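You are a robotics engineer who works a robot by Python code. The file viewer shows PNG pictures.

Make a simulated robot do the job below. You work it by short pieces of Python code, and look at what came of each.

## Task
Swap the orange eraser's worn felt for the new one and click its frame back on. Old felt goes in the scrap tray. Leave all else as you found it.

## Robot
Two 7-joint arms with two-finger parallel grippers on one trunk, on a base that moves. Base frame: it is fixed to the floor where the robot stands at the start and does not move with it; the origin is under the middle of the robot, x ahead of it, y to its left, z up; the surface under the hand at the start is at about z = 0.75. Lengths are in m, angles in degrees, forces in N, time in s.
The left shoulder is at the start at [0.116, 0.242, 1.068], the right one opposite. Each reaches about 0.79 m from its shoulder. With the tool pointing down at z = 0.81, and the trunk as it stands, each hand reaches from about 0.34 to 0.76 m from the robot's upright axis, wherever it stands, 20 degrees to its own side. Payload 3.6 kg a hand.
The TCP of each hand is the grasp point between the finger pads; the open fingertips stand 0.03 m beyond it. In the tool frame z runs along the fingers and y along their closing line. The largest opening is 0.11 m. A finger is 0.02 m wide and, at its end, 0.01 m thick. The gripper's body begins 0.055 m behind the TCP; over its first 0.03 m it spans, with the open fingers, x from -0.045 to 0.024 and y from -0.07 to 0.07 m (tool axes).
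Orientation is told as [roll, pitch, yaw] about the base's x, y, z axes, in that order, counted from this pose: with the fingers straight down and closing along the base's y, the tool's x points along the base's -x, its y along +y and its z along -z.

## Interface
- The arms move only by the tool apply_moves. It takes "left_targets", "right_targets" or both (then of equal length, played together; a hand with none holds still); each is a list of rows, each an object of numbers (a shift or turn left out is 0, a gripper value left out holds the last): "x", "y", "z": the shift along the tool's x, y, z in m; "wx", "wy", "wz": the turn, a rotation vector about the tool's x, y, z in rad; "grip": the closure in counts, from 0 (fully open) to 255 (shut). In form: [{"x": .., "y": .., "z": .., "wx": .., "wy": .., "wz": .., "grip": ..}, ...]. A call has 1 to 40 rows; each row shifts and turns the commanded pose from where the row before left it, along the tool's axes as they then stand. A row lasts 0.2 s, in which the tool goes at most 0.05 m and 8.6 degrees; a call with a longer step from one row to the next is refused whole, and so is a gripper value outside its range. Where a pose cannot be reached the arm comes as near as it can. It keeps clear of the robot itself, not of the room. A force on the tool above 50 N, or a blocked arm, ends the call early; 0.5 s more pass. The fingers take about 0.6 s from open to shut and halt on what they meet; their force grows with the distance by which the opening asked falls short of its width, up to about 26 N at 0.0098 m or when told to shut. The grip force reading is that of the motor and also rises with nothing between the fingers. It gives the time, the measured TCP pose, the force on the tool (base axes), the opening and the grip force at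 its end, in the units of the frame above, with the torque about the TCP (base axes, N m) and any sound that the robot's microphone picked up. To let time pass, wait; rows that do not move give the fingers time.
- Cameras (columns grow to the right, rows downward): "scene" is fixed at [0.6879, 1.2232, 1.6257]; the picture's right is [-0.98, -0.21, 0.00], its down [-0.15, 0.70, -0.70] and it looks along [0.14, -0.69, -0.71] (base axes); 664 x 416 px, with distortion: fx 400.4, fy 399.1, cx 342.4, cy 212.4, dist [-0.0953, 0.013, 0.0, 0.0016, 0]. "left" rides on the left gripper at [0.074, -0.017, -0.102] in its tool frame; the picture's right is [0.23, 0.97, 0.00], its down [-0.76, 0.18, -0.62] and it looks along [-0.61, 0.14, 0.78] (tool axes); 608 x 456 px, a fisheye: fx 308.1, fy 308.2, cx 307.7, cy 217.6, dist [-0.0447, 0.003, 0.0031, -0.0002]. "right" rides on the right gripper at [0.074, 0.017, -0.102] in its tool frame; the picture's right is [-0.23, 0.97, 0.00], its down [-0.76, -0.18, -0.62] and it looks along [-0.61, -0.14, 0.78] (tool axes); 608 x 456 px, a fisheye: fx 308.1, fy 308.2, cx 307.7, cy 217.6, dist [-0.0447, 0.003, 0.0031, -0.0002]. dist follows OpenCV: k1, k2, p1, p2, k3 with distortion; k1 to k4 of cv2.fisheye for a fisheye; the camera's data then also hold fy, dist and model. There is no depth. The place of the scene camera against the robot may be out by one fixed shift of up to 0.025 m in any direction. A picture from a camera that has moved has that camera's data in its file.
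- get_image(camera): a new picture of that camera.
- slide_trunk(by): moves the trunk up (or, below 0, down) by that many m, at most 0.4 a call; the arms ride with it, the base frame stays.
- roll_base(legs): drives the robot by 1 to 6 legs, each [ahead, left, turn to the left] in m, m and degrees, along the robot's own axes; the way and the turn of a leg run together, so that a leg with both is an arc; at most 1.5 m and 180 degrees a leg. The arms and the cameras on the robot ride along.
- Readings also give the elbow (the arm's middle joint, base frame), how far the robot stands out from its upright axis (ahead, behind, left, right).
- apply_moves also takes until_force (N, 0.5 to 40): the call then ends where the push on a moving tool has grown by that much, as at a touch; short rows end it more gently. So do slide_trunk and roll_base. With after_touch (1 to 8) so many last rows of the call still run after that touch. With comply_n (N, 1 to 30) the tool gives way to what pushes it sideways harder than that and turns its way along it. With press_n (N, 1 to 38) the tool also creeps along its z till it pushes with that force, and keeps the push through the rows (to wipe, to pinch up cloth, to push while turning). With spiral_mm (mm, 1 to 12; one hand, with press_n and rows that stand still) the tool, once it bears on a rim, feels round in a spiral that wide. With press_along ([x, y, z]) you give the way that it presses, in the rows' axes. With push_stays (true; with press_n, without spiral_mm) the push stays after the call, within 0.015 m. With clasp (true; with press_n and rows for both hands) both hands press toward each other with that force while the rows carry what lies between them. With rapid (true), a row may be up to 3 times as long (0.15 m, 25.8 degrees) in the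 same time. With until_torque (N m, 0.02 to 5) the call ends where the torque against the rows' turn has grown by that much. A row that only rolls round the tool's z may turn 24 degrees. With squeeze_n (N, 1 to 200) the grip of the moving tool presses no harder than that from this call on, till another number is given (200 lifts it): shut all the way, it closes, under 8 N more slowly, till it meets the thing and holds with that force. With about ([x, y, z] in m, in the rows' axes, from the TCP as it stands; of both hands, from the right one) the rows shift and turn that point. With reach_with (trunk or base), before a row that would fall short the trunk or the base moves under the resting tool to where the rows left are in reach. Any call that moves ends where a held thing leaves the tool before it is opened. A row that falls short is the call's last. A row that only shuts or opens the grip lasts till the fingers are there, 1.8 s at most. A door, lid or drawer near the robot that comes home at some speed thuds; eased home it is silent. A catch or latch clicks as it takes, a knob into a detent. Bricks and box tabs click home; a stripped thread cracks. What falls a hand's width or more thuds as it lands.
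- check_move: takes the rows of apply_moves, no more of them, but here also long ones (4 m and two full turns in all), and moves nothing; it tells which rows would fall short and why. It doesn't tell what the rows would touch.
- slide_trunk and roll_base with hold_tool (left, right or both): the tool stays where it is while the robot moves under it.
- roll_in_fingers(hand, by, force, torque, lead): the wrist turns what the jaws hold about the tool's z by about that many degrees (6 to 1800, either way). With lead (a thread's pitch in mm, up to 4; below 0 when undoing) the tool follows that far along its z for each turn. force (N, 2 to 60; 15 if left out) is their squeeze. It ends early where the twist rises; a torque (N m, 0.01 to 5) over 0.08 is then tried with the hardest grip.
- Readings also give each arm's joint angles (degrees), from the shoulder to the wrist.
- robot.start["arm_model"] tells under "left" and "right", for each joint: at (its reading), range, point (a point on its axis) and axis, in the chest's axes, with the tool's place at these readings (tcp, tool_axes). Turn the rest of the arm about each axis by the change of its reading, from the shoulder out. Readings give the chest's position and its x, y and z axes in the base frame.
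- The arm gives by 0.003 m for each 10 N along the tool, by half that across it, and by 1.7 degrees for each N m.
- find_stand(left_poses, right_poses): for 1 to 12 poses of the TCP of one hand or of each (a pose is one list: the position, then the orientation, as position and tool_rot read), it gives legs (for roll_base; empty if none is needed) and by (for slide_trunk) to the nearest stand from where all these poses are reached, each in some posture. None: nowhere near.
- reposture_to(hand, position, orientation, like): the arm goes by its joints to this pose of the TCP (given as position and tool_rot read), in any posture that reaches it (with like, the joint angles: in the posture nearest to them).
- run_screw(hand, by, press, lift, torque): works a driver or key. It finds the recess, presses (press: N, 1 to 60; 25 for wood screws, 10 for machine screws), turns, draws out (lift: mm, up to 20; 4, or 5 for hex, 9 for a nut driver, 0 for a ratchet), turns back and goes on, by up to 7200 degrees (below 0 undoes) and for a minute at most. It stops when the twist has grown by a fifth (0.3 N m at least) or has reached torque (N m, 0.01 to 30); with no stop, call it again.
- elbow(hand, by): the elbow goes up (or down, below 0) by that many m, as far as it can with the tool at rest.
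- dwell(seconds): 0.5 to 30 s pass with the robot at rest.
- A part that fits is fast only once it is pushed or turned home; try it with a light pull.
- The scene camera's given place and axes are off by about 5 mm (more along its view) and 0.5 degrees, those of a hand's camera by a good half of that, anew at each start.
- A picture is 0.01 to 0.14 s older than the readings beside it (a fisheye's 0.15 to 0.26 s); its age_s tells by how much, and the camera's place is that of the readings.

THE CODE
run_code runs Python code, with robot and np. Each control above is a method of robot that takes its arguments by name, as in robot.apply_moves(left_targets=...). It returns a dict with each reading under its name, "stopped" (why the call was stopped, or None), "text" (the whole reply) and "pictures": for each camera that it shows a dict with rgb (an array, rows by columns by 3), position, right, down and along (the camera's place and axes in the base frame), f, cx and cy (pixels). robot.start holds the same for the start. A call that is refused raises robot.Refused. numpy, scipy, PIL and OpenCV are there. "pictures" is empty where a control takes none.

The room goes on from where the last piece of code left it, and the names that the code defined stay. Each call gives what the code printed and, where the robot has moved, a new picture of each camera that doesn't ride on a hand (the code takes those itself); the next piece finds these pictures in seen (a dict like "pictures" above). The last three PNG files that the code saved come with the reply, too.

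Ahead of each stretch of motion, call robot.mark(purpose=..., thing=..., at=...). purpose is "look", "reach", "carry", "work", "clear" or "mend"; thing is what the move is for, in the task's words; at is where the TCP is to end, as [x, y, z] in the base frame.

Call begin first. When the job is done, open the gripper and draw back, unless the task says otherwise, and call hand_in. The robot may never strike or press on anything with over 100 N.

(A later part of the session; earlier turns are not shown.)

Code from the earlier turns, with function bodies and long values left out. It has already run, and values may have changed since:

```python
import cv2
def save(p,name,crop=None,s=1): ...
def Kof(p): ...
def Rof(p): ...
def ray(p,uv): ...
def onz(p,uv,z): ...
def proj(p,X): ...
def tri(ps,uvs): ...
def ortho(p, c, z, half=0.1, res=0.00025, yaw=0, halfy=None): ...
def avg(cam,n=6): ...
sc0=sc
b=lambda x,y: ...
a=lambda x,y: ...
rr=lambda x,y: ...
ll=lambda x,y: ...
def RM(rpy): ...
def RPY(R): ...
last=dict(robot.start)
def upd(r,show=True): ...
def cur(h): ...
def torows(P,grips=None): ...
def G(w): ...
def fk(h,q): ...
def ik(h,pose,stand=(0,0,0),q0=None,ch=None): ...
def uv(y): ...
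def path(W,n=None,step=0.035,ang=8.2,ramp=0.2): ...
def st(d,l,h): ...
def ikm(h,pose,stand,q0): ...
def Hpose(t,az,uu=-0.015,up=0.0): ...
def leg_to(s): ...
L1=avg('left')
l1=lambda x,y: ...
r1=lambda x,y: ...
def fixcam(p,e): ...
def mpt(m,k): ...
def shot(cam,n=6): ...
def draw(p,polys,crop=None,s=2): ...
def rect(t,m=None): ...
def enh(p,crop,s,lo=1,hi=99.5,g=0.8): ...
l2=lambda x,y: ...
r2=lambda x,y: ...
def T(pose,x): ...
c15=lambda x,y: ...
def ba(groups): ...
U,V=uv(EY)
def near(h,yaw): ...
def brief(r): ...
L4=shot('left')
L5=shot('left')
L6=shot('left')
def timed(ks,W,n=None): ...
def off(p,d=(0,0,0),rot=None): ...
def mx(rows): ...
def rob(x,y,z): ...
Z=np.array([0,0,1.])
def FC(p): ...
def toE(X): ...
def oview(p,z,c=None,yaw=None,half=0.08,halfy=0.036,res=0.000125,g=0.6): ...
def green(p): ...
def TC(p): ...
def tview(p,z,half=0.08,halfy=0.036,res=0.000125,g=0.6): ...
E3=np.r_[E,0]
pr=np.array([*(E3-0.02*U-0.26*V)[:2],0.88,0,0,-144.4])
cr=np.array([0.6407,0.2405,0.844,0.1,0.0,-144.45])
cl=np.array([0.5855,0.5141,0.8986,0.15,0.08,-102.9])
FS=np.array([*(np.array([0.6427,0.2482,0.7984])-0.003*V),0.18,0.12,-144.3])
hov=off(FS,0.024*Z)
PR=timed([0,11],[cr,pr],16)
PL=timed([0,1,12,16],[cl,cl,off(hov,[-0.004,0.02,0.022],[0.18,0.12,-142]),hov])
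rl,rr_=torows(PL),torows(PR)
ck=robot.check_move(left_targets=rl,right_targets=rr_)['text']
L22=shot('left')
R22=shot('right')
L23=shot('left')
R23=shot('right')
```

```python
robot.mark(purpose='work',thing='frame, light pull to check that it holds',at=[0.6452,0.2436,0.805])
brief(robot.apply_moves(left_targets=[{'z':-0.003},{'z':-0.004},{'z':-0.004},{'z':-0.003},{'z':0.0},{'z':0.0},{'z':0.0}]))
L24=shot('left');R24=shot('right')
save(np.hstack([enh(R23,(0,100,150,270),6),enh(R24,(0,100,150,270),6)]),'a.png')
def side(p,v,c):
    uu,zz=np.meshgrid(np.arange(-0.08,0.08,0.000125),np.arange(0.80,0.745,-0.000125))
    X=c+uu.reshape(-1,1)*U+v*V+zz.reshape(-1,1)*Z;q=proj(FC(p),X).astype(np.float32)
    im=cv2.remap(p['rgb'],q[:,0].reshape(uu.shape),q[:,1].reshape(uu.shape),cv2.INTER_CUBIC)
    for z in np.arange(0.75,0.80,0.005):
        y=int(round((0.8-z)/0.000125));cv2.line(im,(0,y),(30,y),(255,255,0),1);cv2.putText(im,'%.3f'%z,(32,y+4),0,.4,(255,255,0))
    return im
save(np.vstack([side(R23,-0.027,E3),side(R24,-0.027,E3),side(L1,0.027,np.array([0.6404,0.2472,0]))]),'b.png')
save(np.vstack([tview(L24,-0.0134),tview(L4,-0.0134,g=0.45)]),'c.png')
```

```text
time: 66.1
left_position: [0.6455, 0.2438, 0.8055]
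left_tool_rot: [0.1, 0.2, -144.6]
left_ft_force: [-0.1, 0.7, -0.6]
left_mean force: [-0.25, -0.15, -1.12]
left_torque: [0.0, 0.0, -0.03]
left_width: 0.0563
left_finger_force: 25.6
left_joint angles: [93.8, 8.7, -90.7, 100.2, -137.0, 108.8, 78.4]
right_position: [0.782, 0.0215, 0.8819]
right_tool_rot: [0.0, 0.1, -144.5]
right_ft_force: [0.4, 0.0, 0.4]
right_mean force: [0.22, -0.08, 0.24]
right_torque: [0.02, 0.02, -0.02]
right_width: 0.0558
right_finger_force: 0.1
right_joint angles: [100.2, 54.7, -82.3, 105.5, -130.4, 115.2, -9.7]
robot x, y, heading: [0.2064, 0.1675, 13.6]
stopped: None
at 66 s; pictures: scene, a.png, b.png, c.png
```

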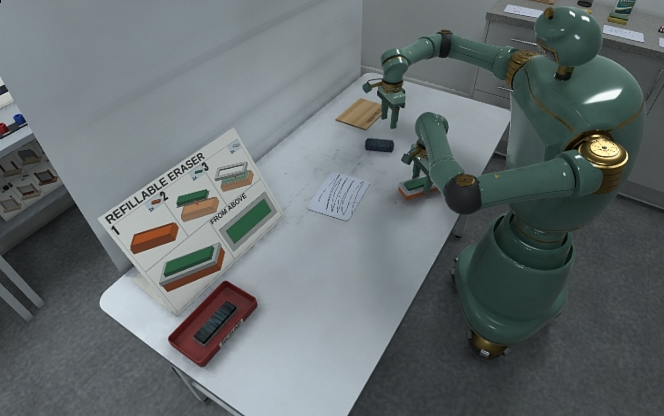

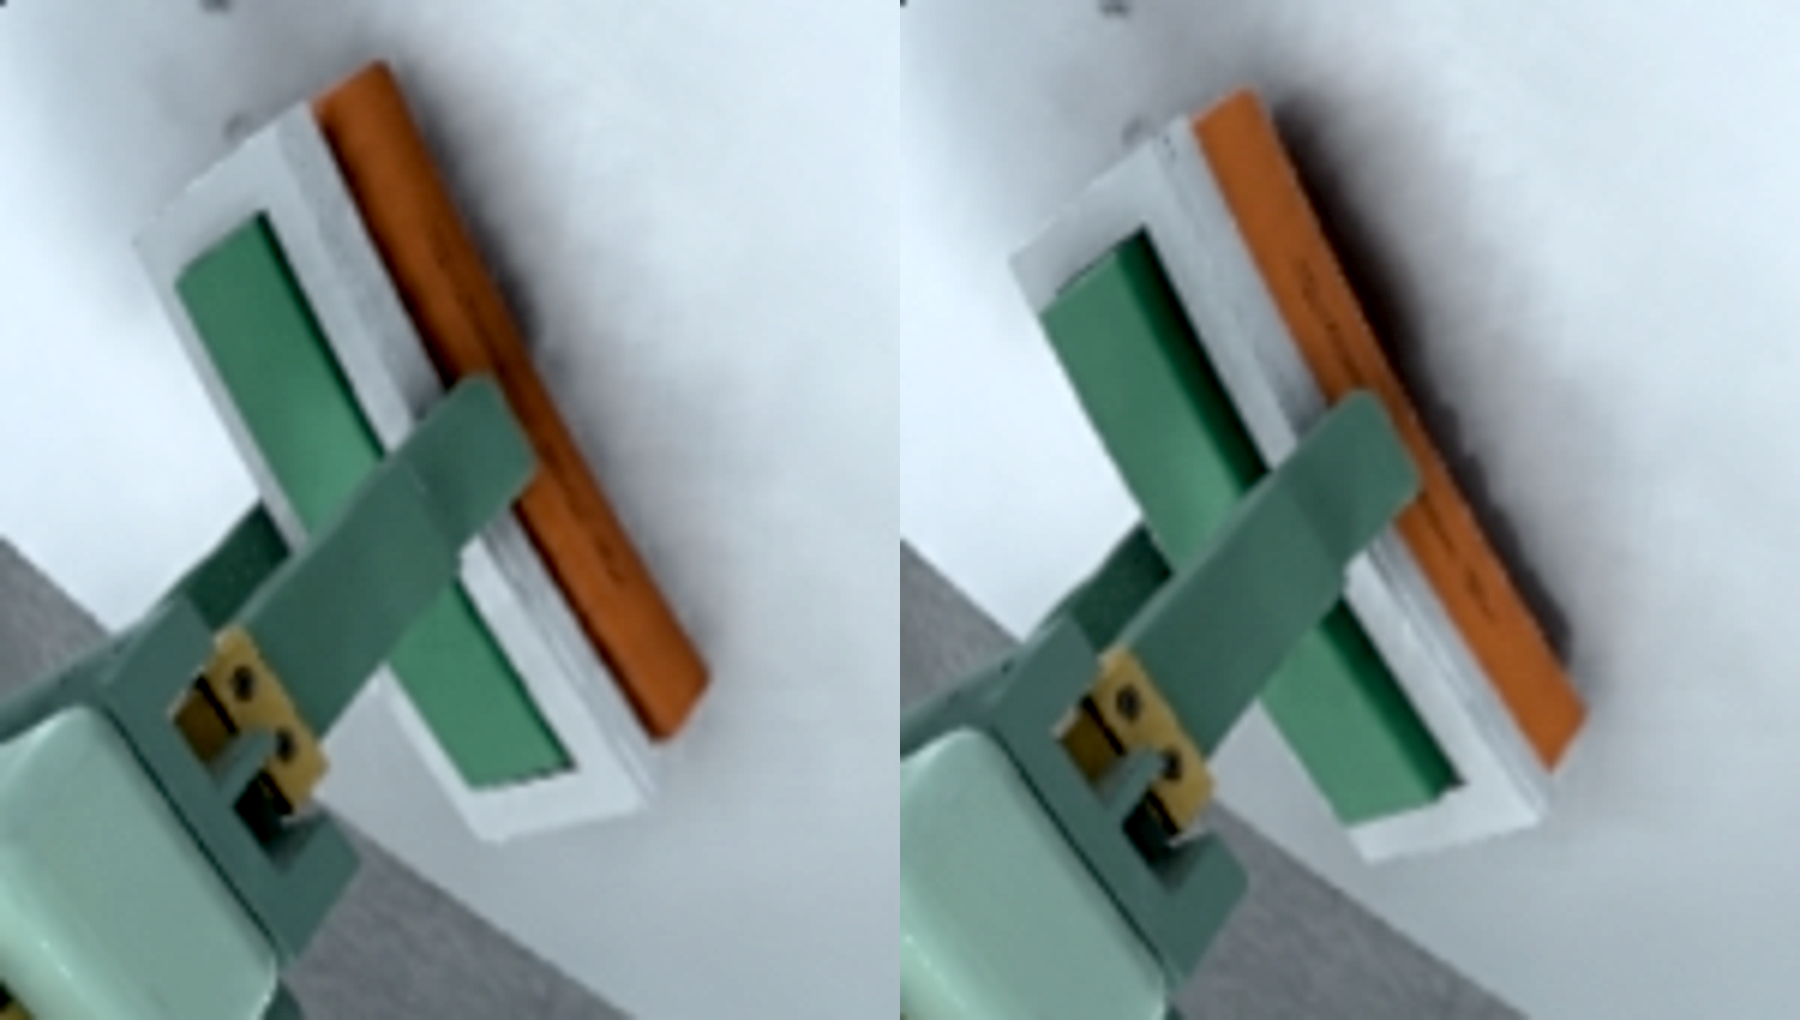

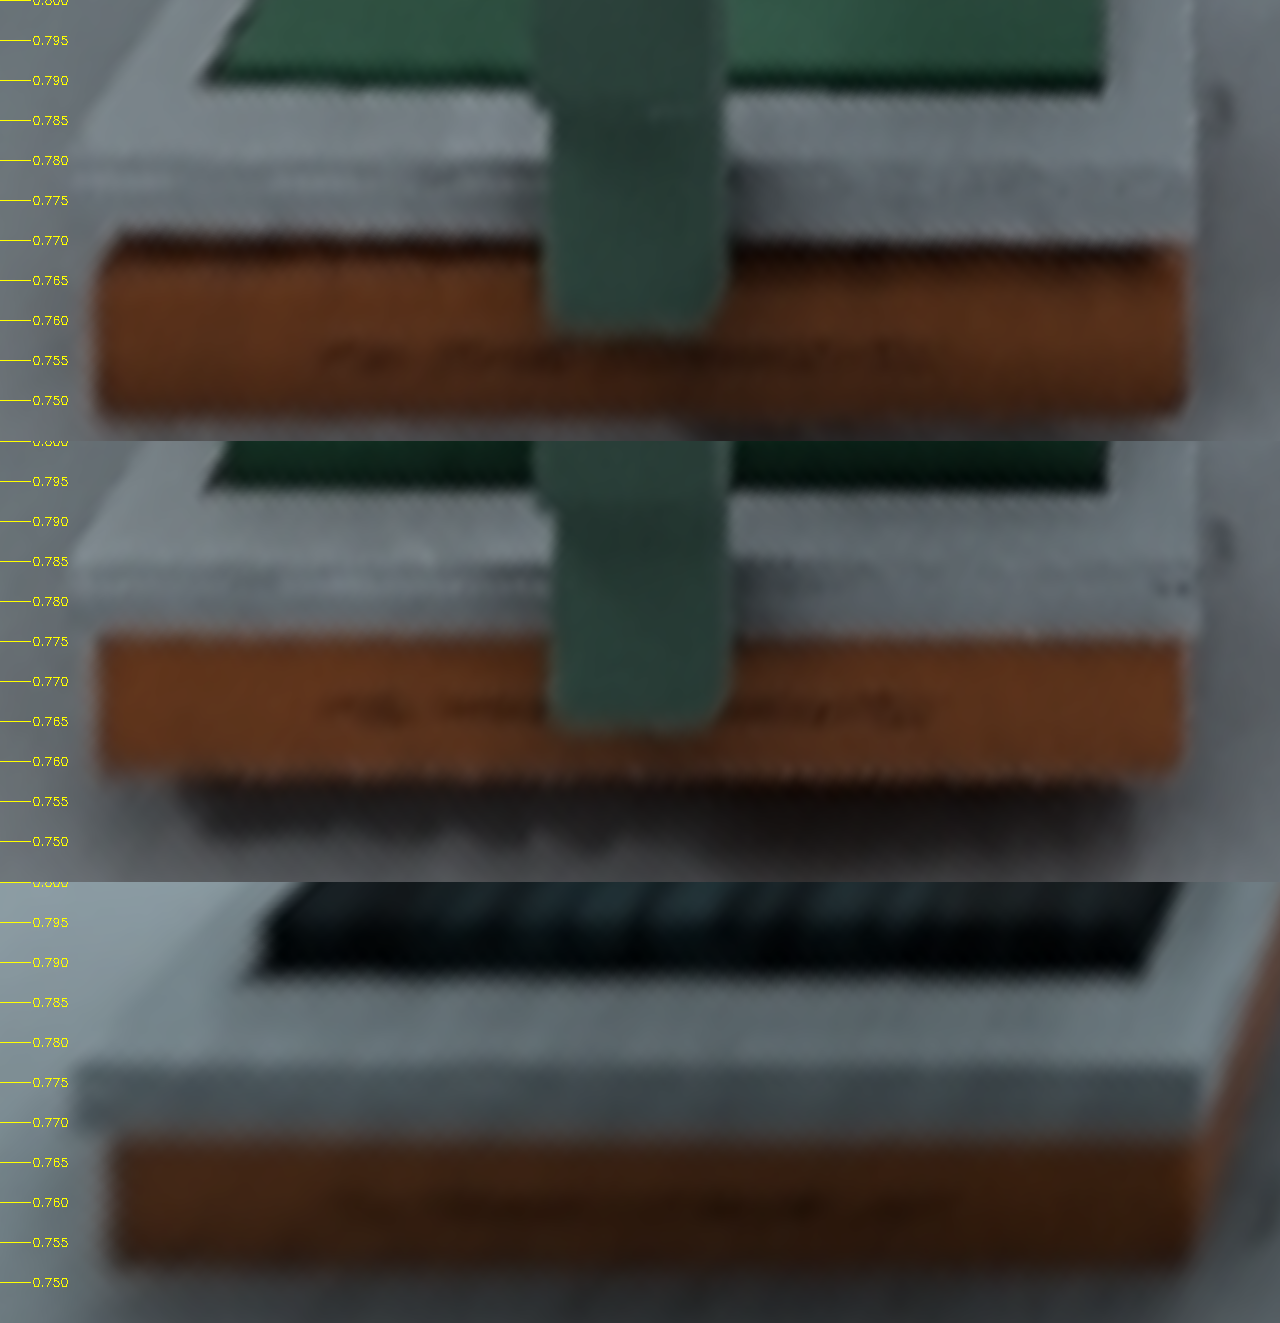

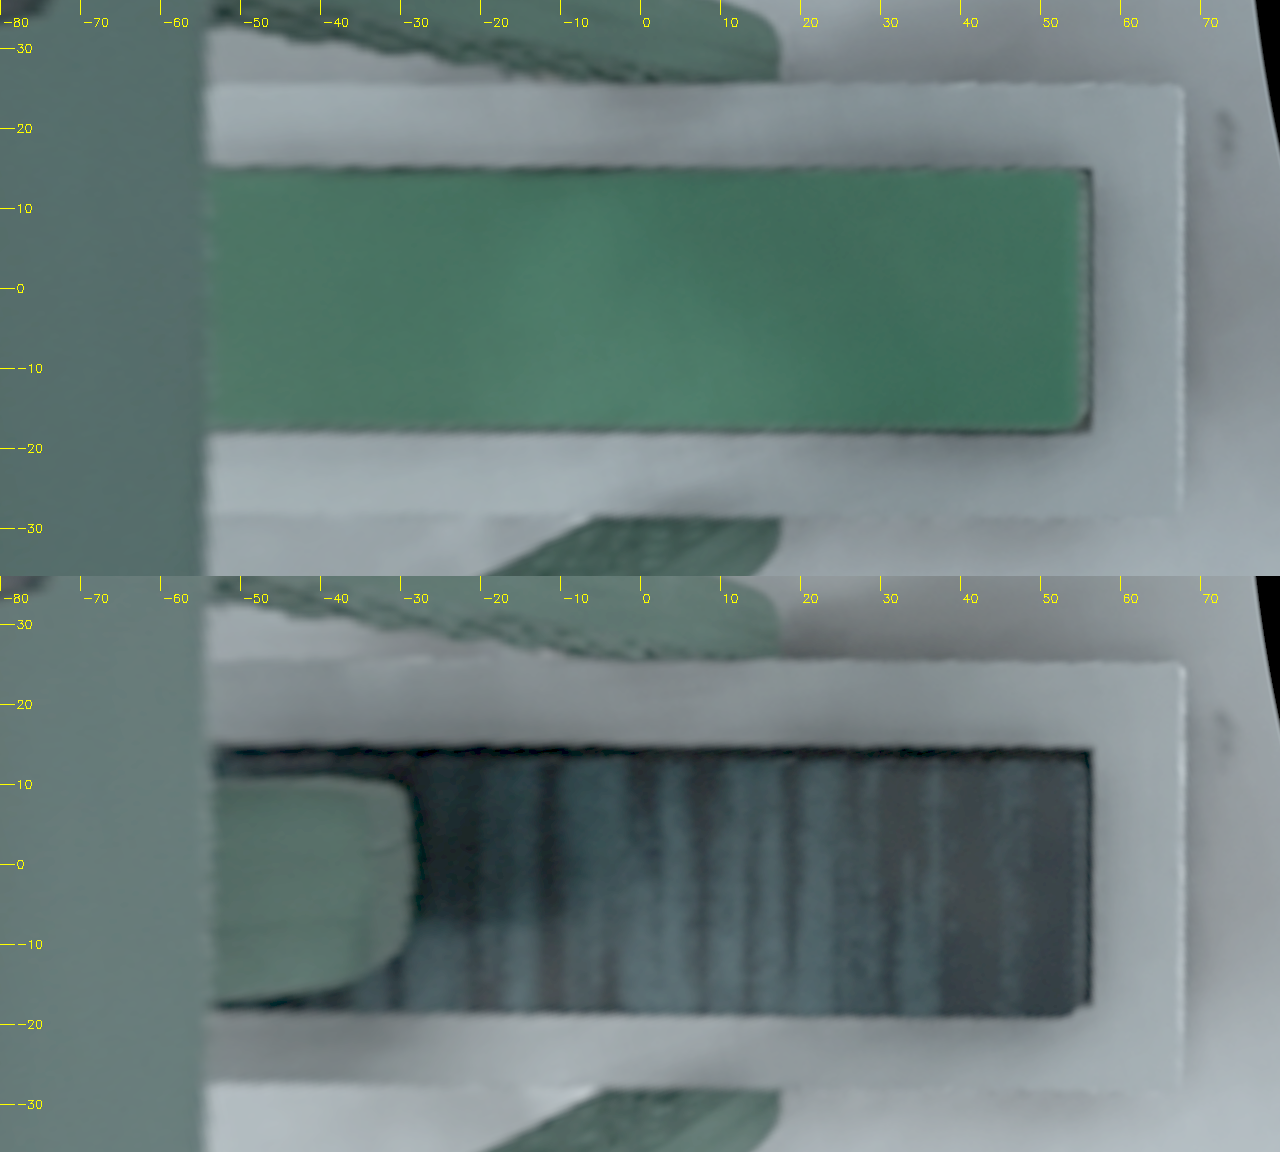

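```python
robot.mark(purpose='carry',thing='orange eraser back onto the table',at=[0.6453,0.2438,0.797])
brief(robot.apply_moves(left_targets=[{'z':0.003},{'z':0.003},{'z':0.002},{'z':0.002},{'z':0.002}],until_force=4))
if last['left_position'][2]<0.8005:
    cl=off(cur('left'),rot=[0.1,0.2,-144.6]);tg=off(cl,[-0.05,0.2,0.12])
    robot.mark(purpose='clear',thing='orange eraser',at=[float(v) for v in tg[:3]])
    P=timed([0,3,13],[cl,off(cl,0.035*Z),tg]);print(mx(torows(P)))
    brief(robot.apply_moves(left_targets=[{'grip':G(0.085)}]+torows(P,[None]*3+[0]*10),right_targets=[{'x':0.}]*4+[{'grip':0}]*10))
    R25=shot('right');sc2=avg('scene')
    save(enh(R25,(0,100,150,270),6),'a.png');save(side(R25,-0.027,E3),'b.png')
    save(np.hstack([sc0['rgb'][60:400,80:480],sc2['rgb'][60:400,80:480]]),'c.png',None,2.3)
```

```text
time: 67.8
left_position: [0.6449, 0.2425, 0.797]
left_tool_rot: [0.1, 0.2, -144.7]
left_ft_force: [-1.1, 0.0, -0.8]
left_torque: [0.0, -0.05, 0.01]
left_width: 0.0563
left_finger_force: 25.6
left_joint angles: [92.9, 8.5, -91.3, 99.7, -137.6, 108.0, 78.7]
right_position: [0.7819, 0.0215, 0.8819]
right_tool_rot: [0.0, 0.1, -144.5]
right_ft_force: [0.7, -1.1, -0.8]
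right_torque: [-0.01, -0.01, 0.0]
right_width: 0.0558
right_finger_force: 0.0
right_joint angles: [100.2, 54.7, -82.3, 105.5, -130.4, 115.2, -9.7]
robot x, y, heading: [0.2064, 0.1675, 13.6]
stopped in row 5 (left hand): the force on the tool changed by as much as was asked; the commanded pose now lies on the row's line, as far along as the tool got
stopped: stopped in row 5 (left hand): the force on the tool changed by as much as was asked; the commanded pose now lies on the row's line, as far along as the tool got
(np.float64(0.035887848127611546), np.float64(0.0))
time: 71.9
left_position: [0.5928, 0.4432, 0.9178]
left_tool_rot: [0.1, 0.2, -144.6]
left_ft_force: [0.1, -0.3, 0.4]
left_torque: [-0.01, 0.0, 0.02]
left_width: 0.1101
left_finger_force: 0.0
left_joint angles: [107.6, 47.2, -84.4, 124.3, -124.0, 116.6, 60.3]
right_position: [0.7813, 0.0238, 0.8816]
right_tool_rot: [0.0, 0.0, -144.5]
right_ft_force: [0.5, -0.1, 1.4]
right_torque: [0.03, -0.01, -0.02]
right_width: 0.1101
right_finger_force: 0.0
right_joint angles: [100.2, 54.6, -82.3, 105.5, -130.4, 115.3, -9.6]
robot x, y, heading: [0.2064, 0.1675, 13.6]
stopped: None
at 72 s; pictures: scene, a.png, b.png, c.png
```

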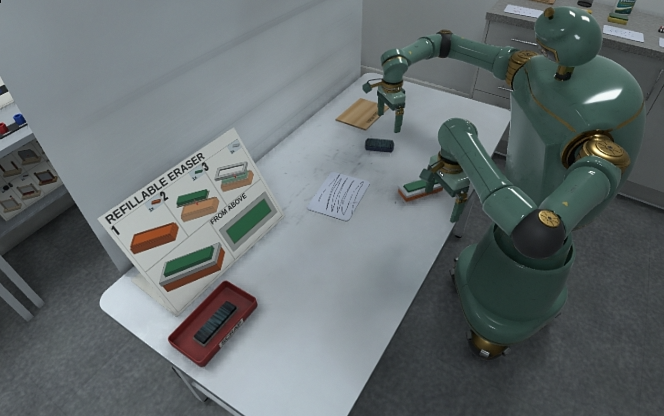

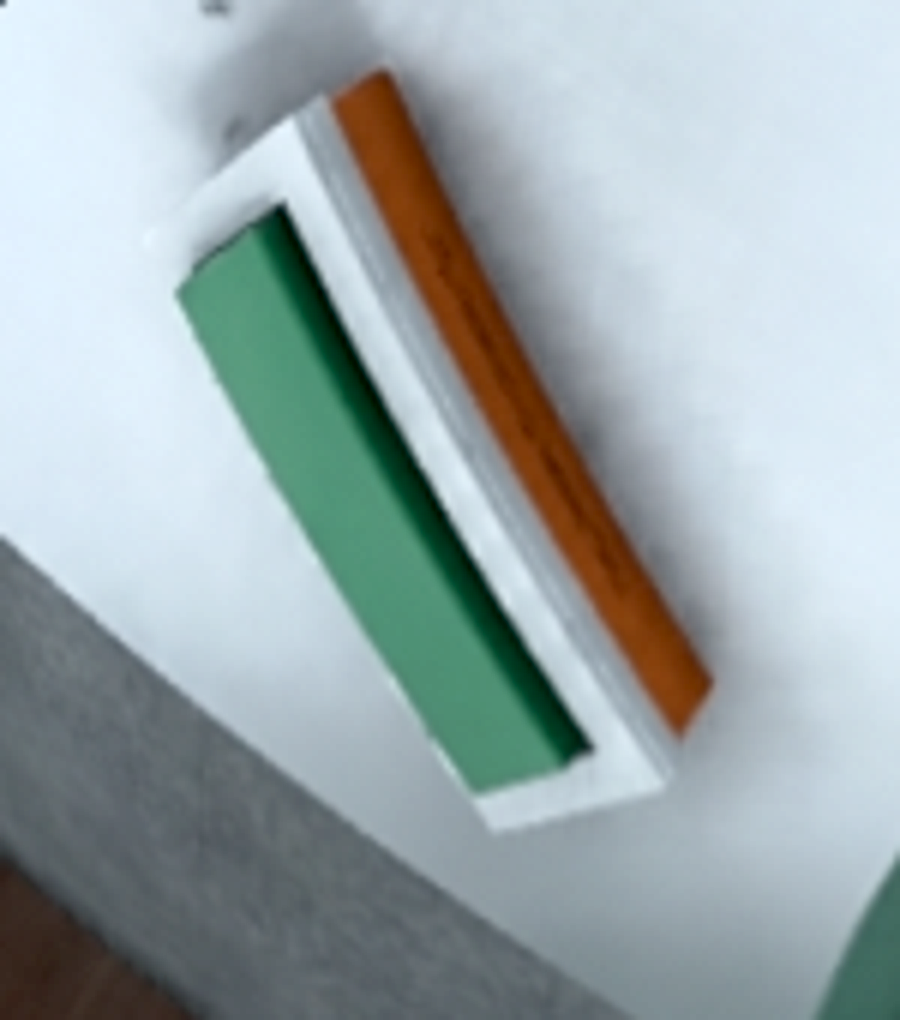

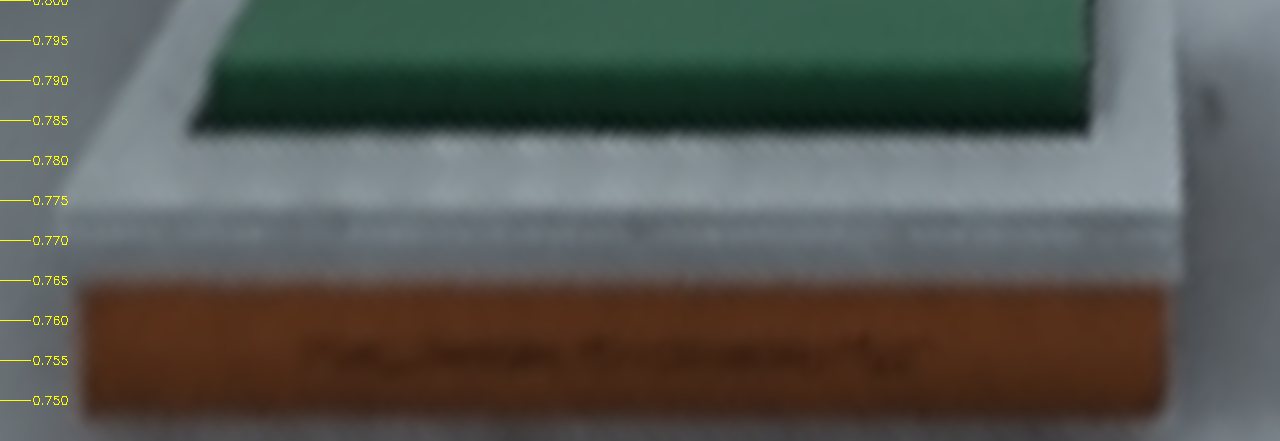

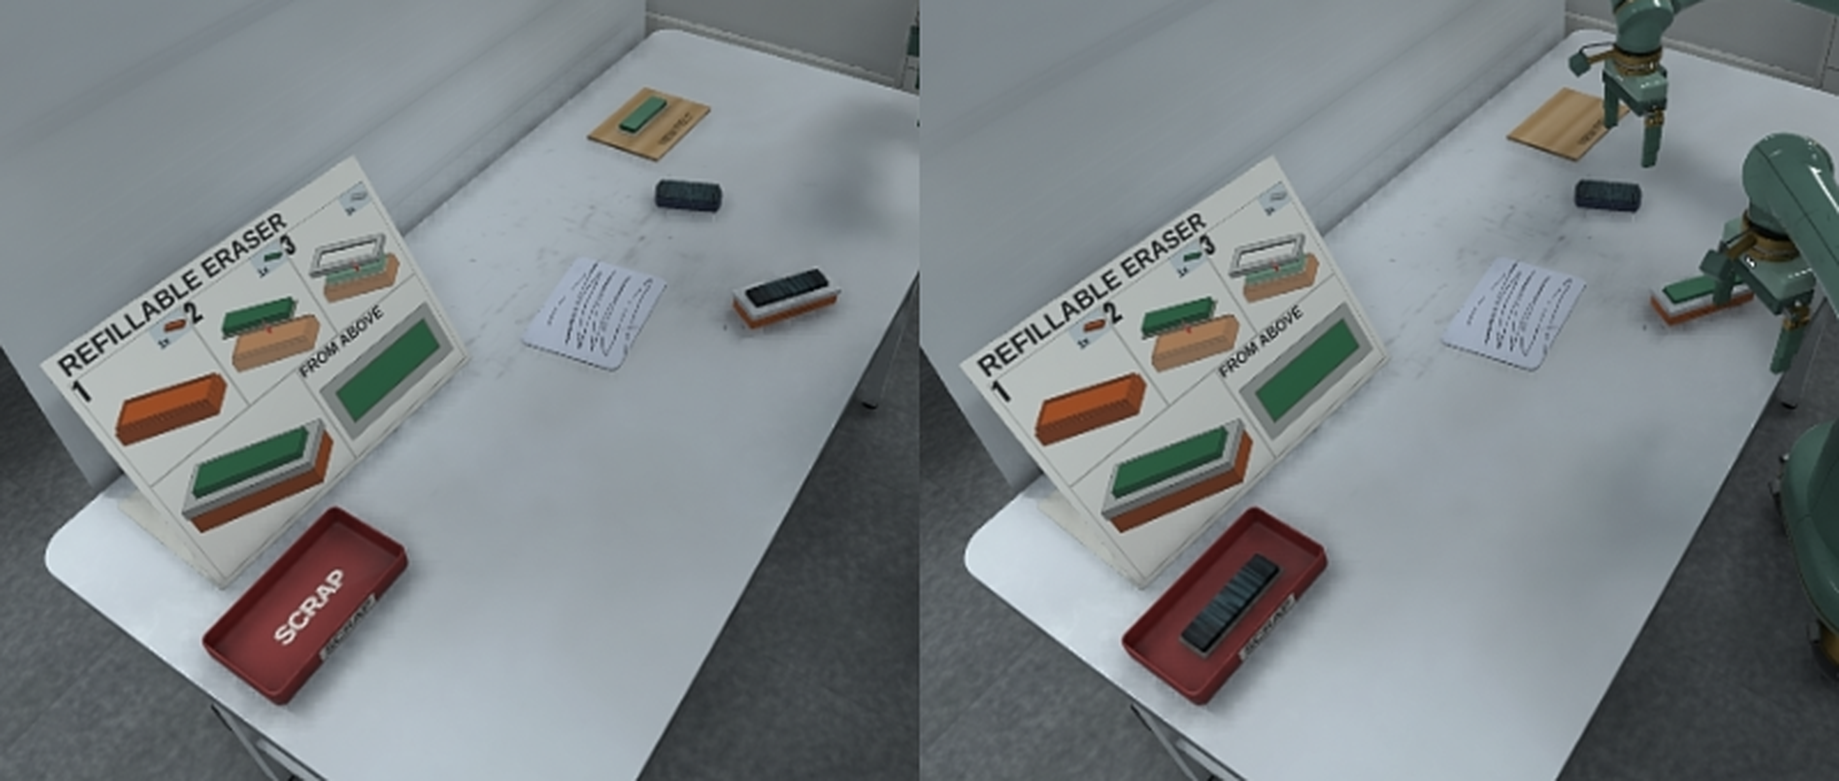

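Request:
hand_in()

```text
Handed in.
```

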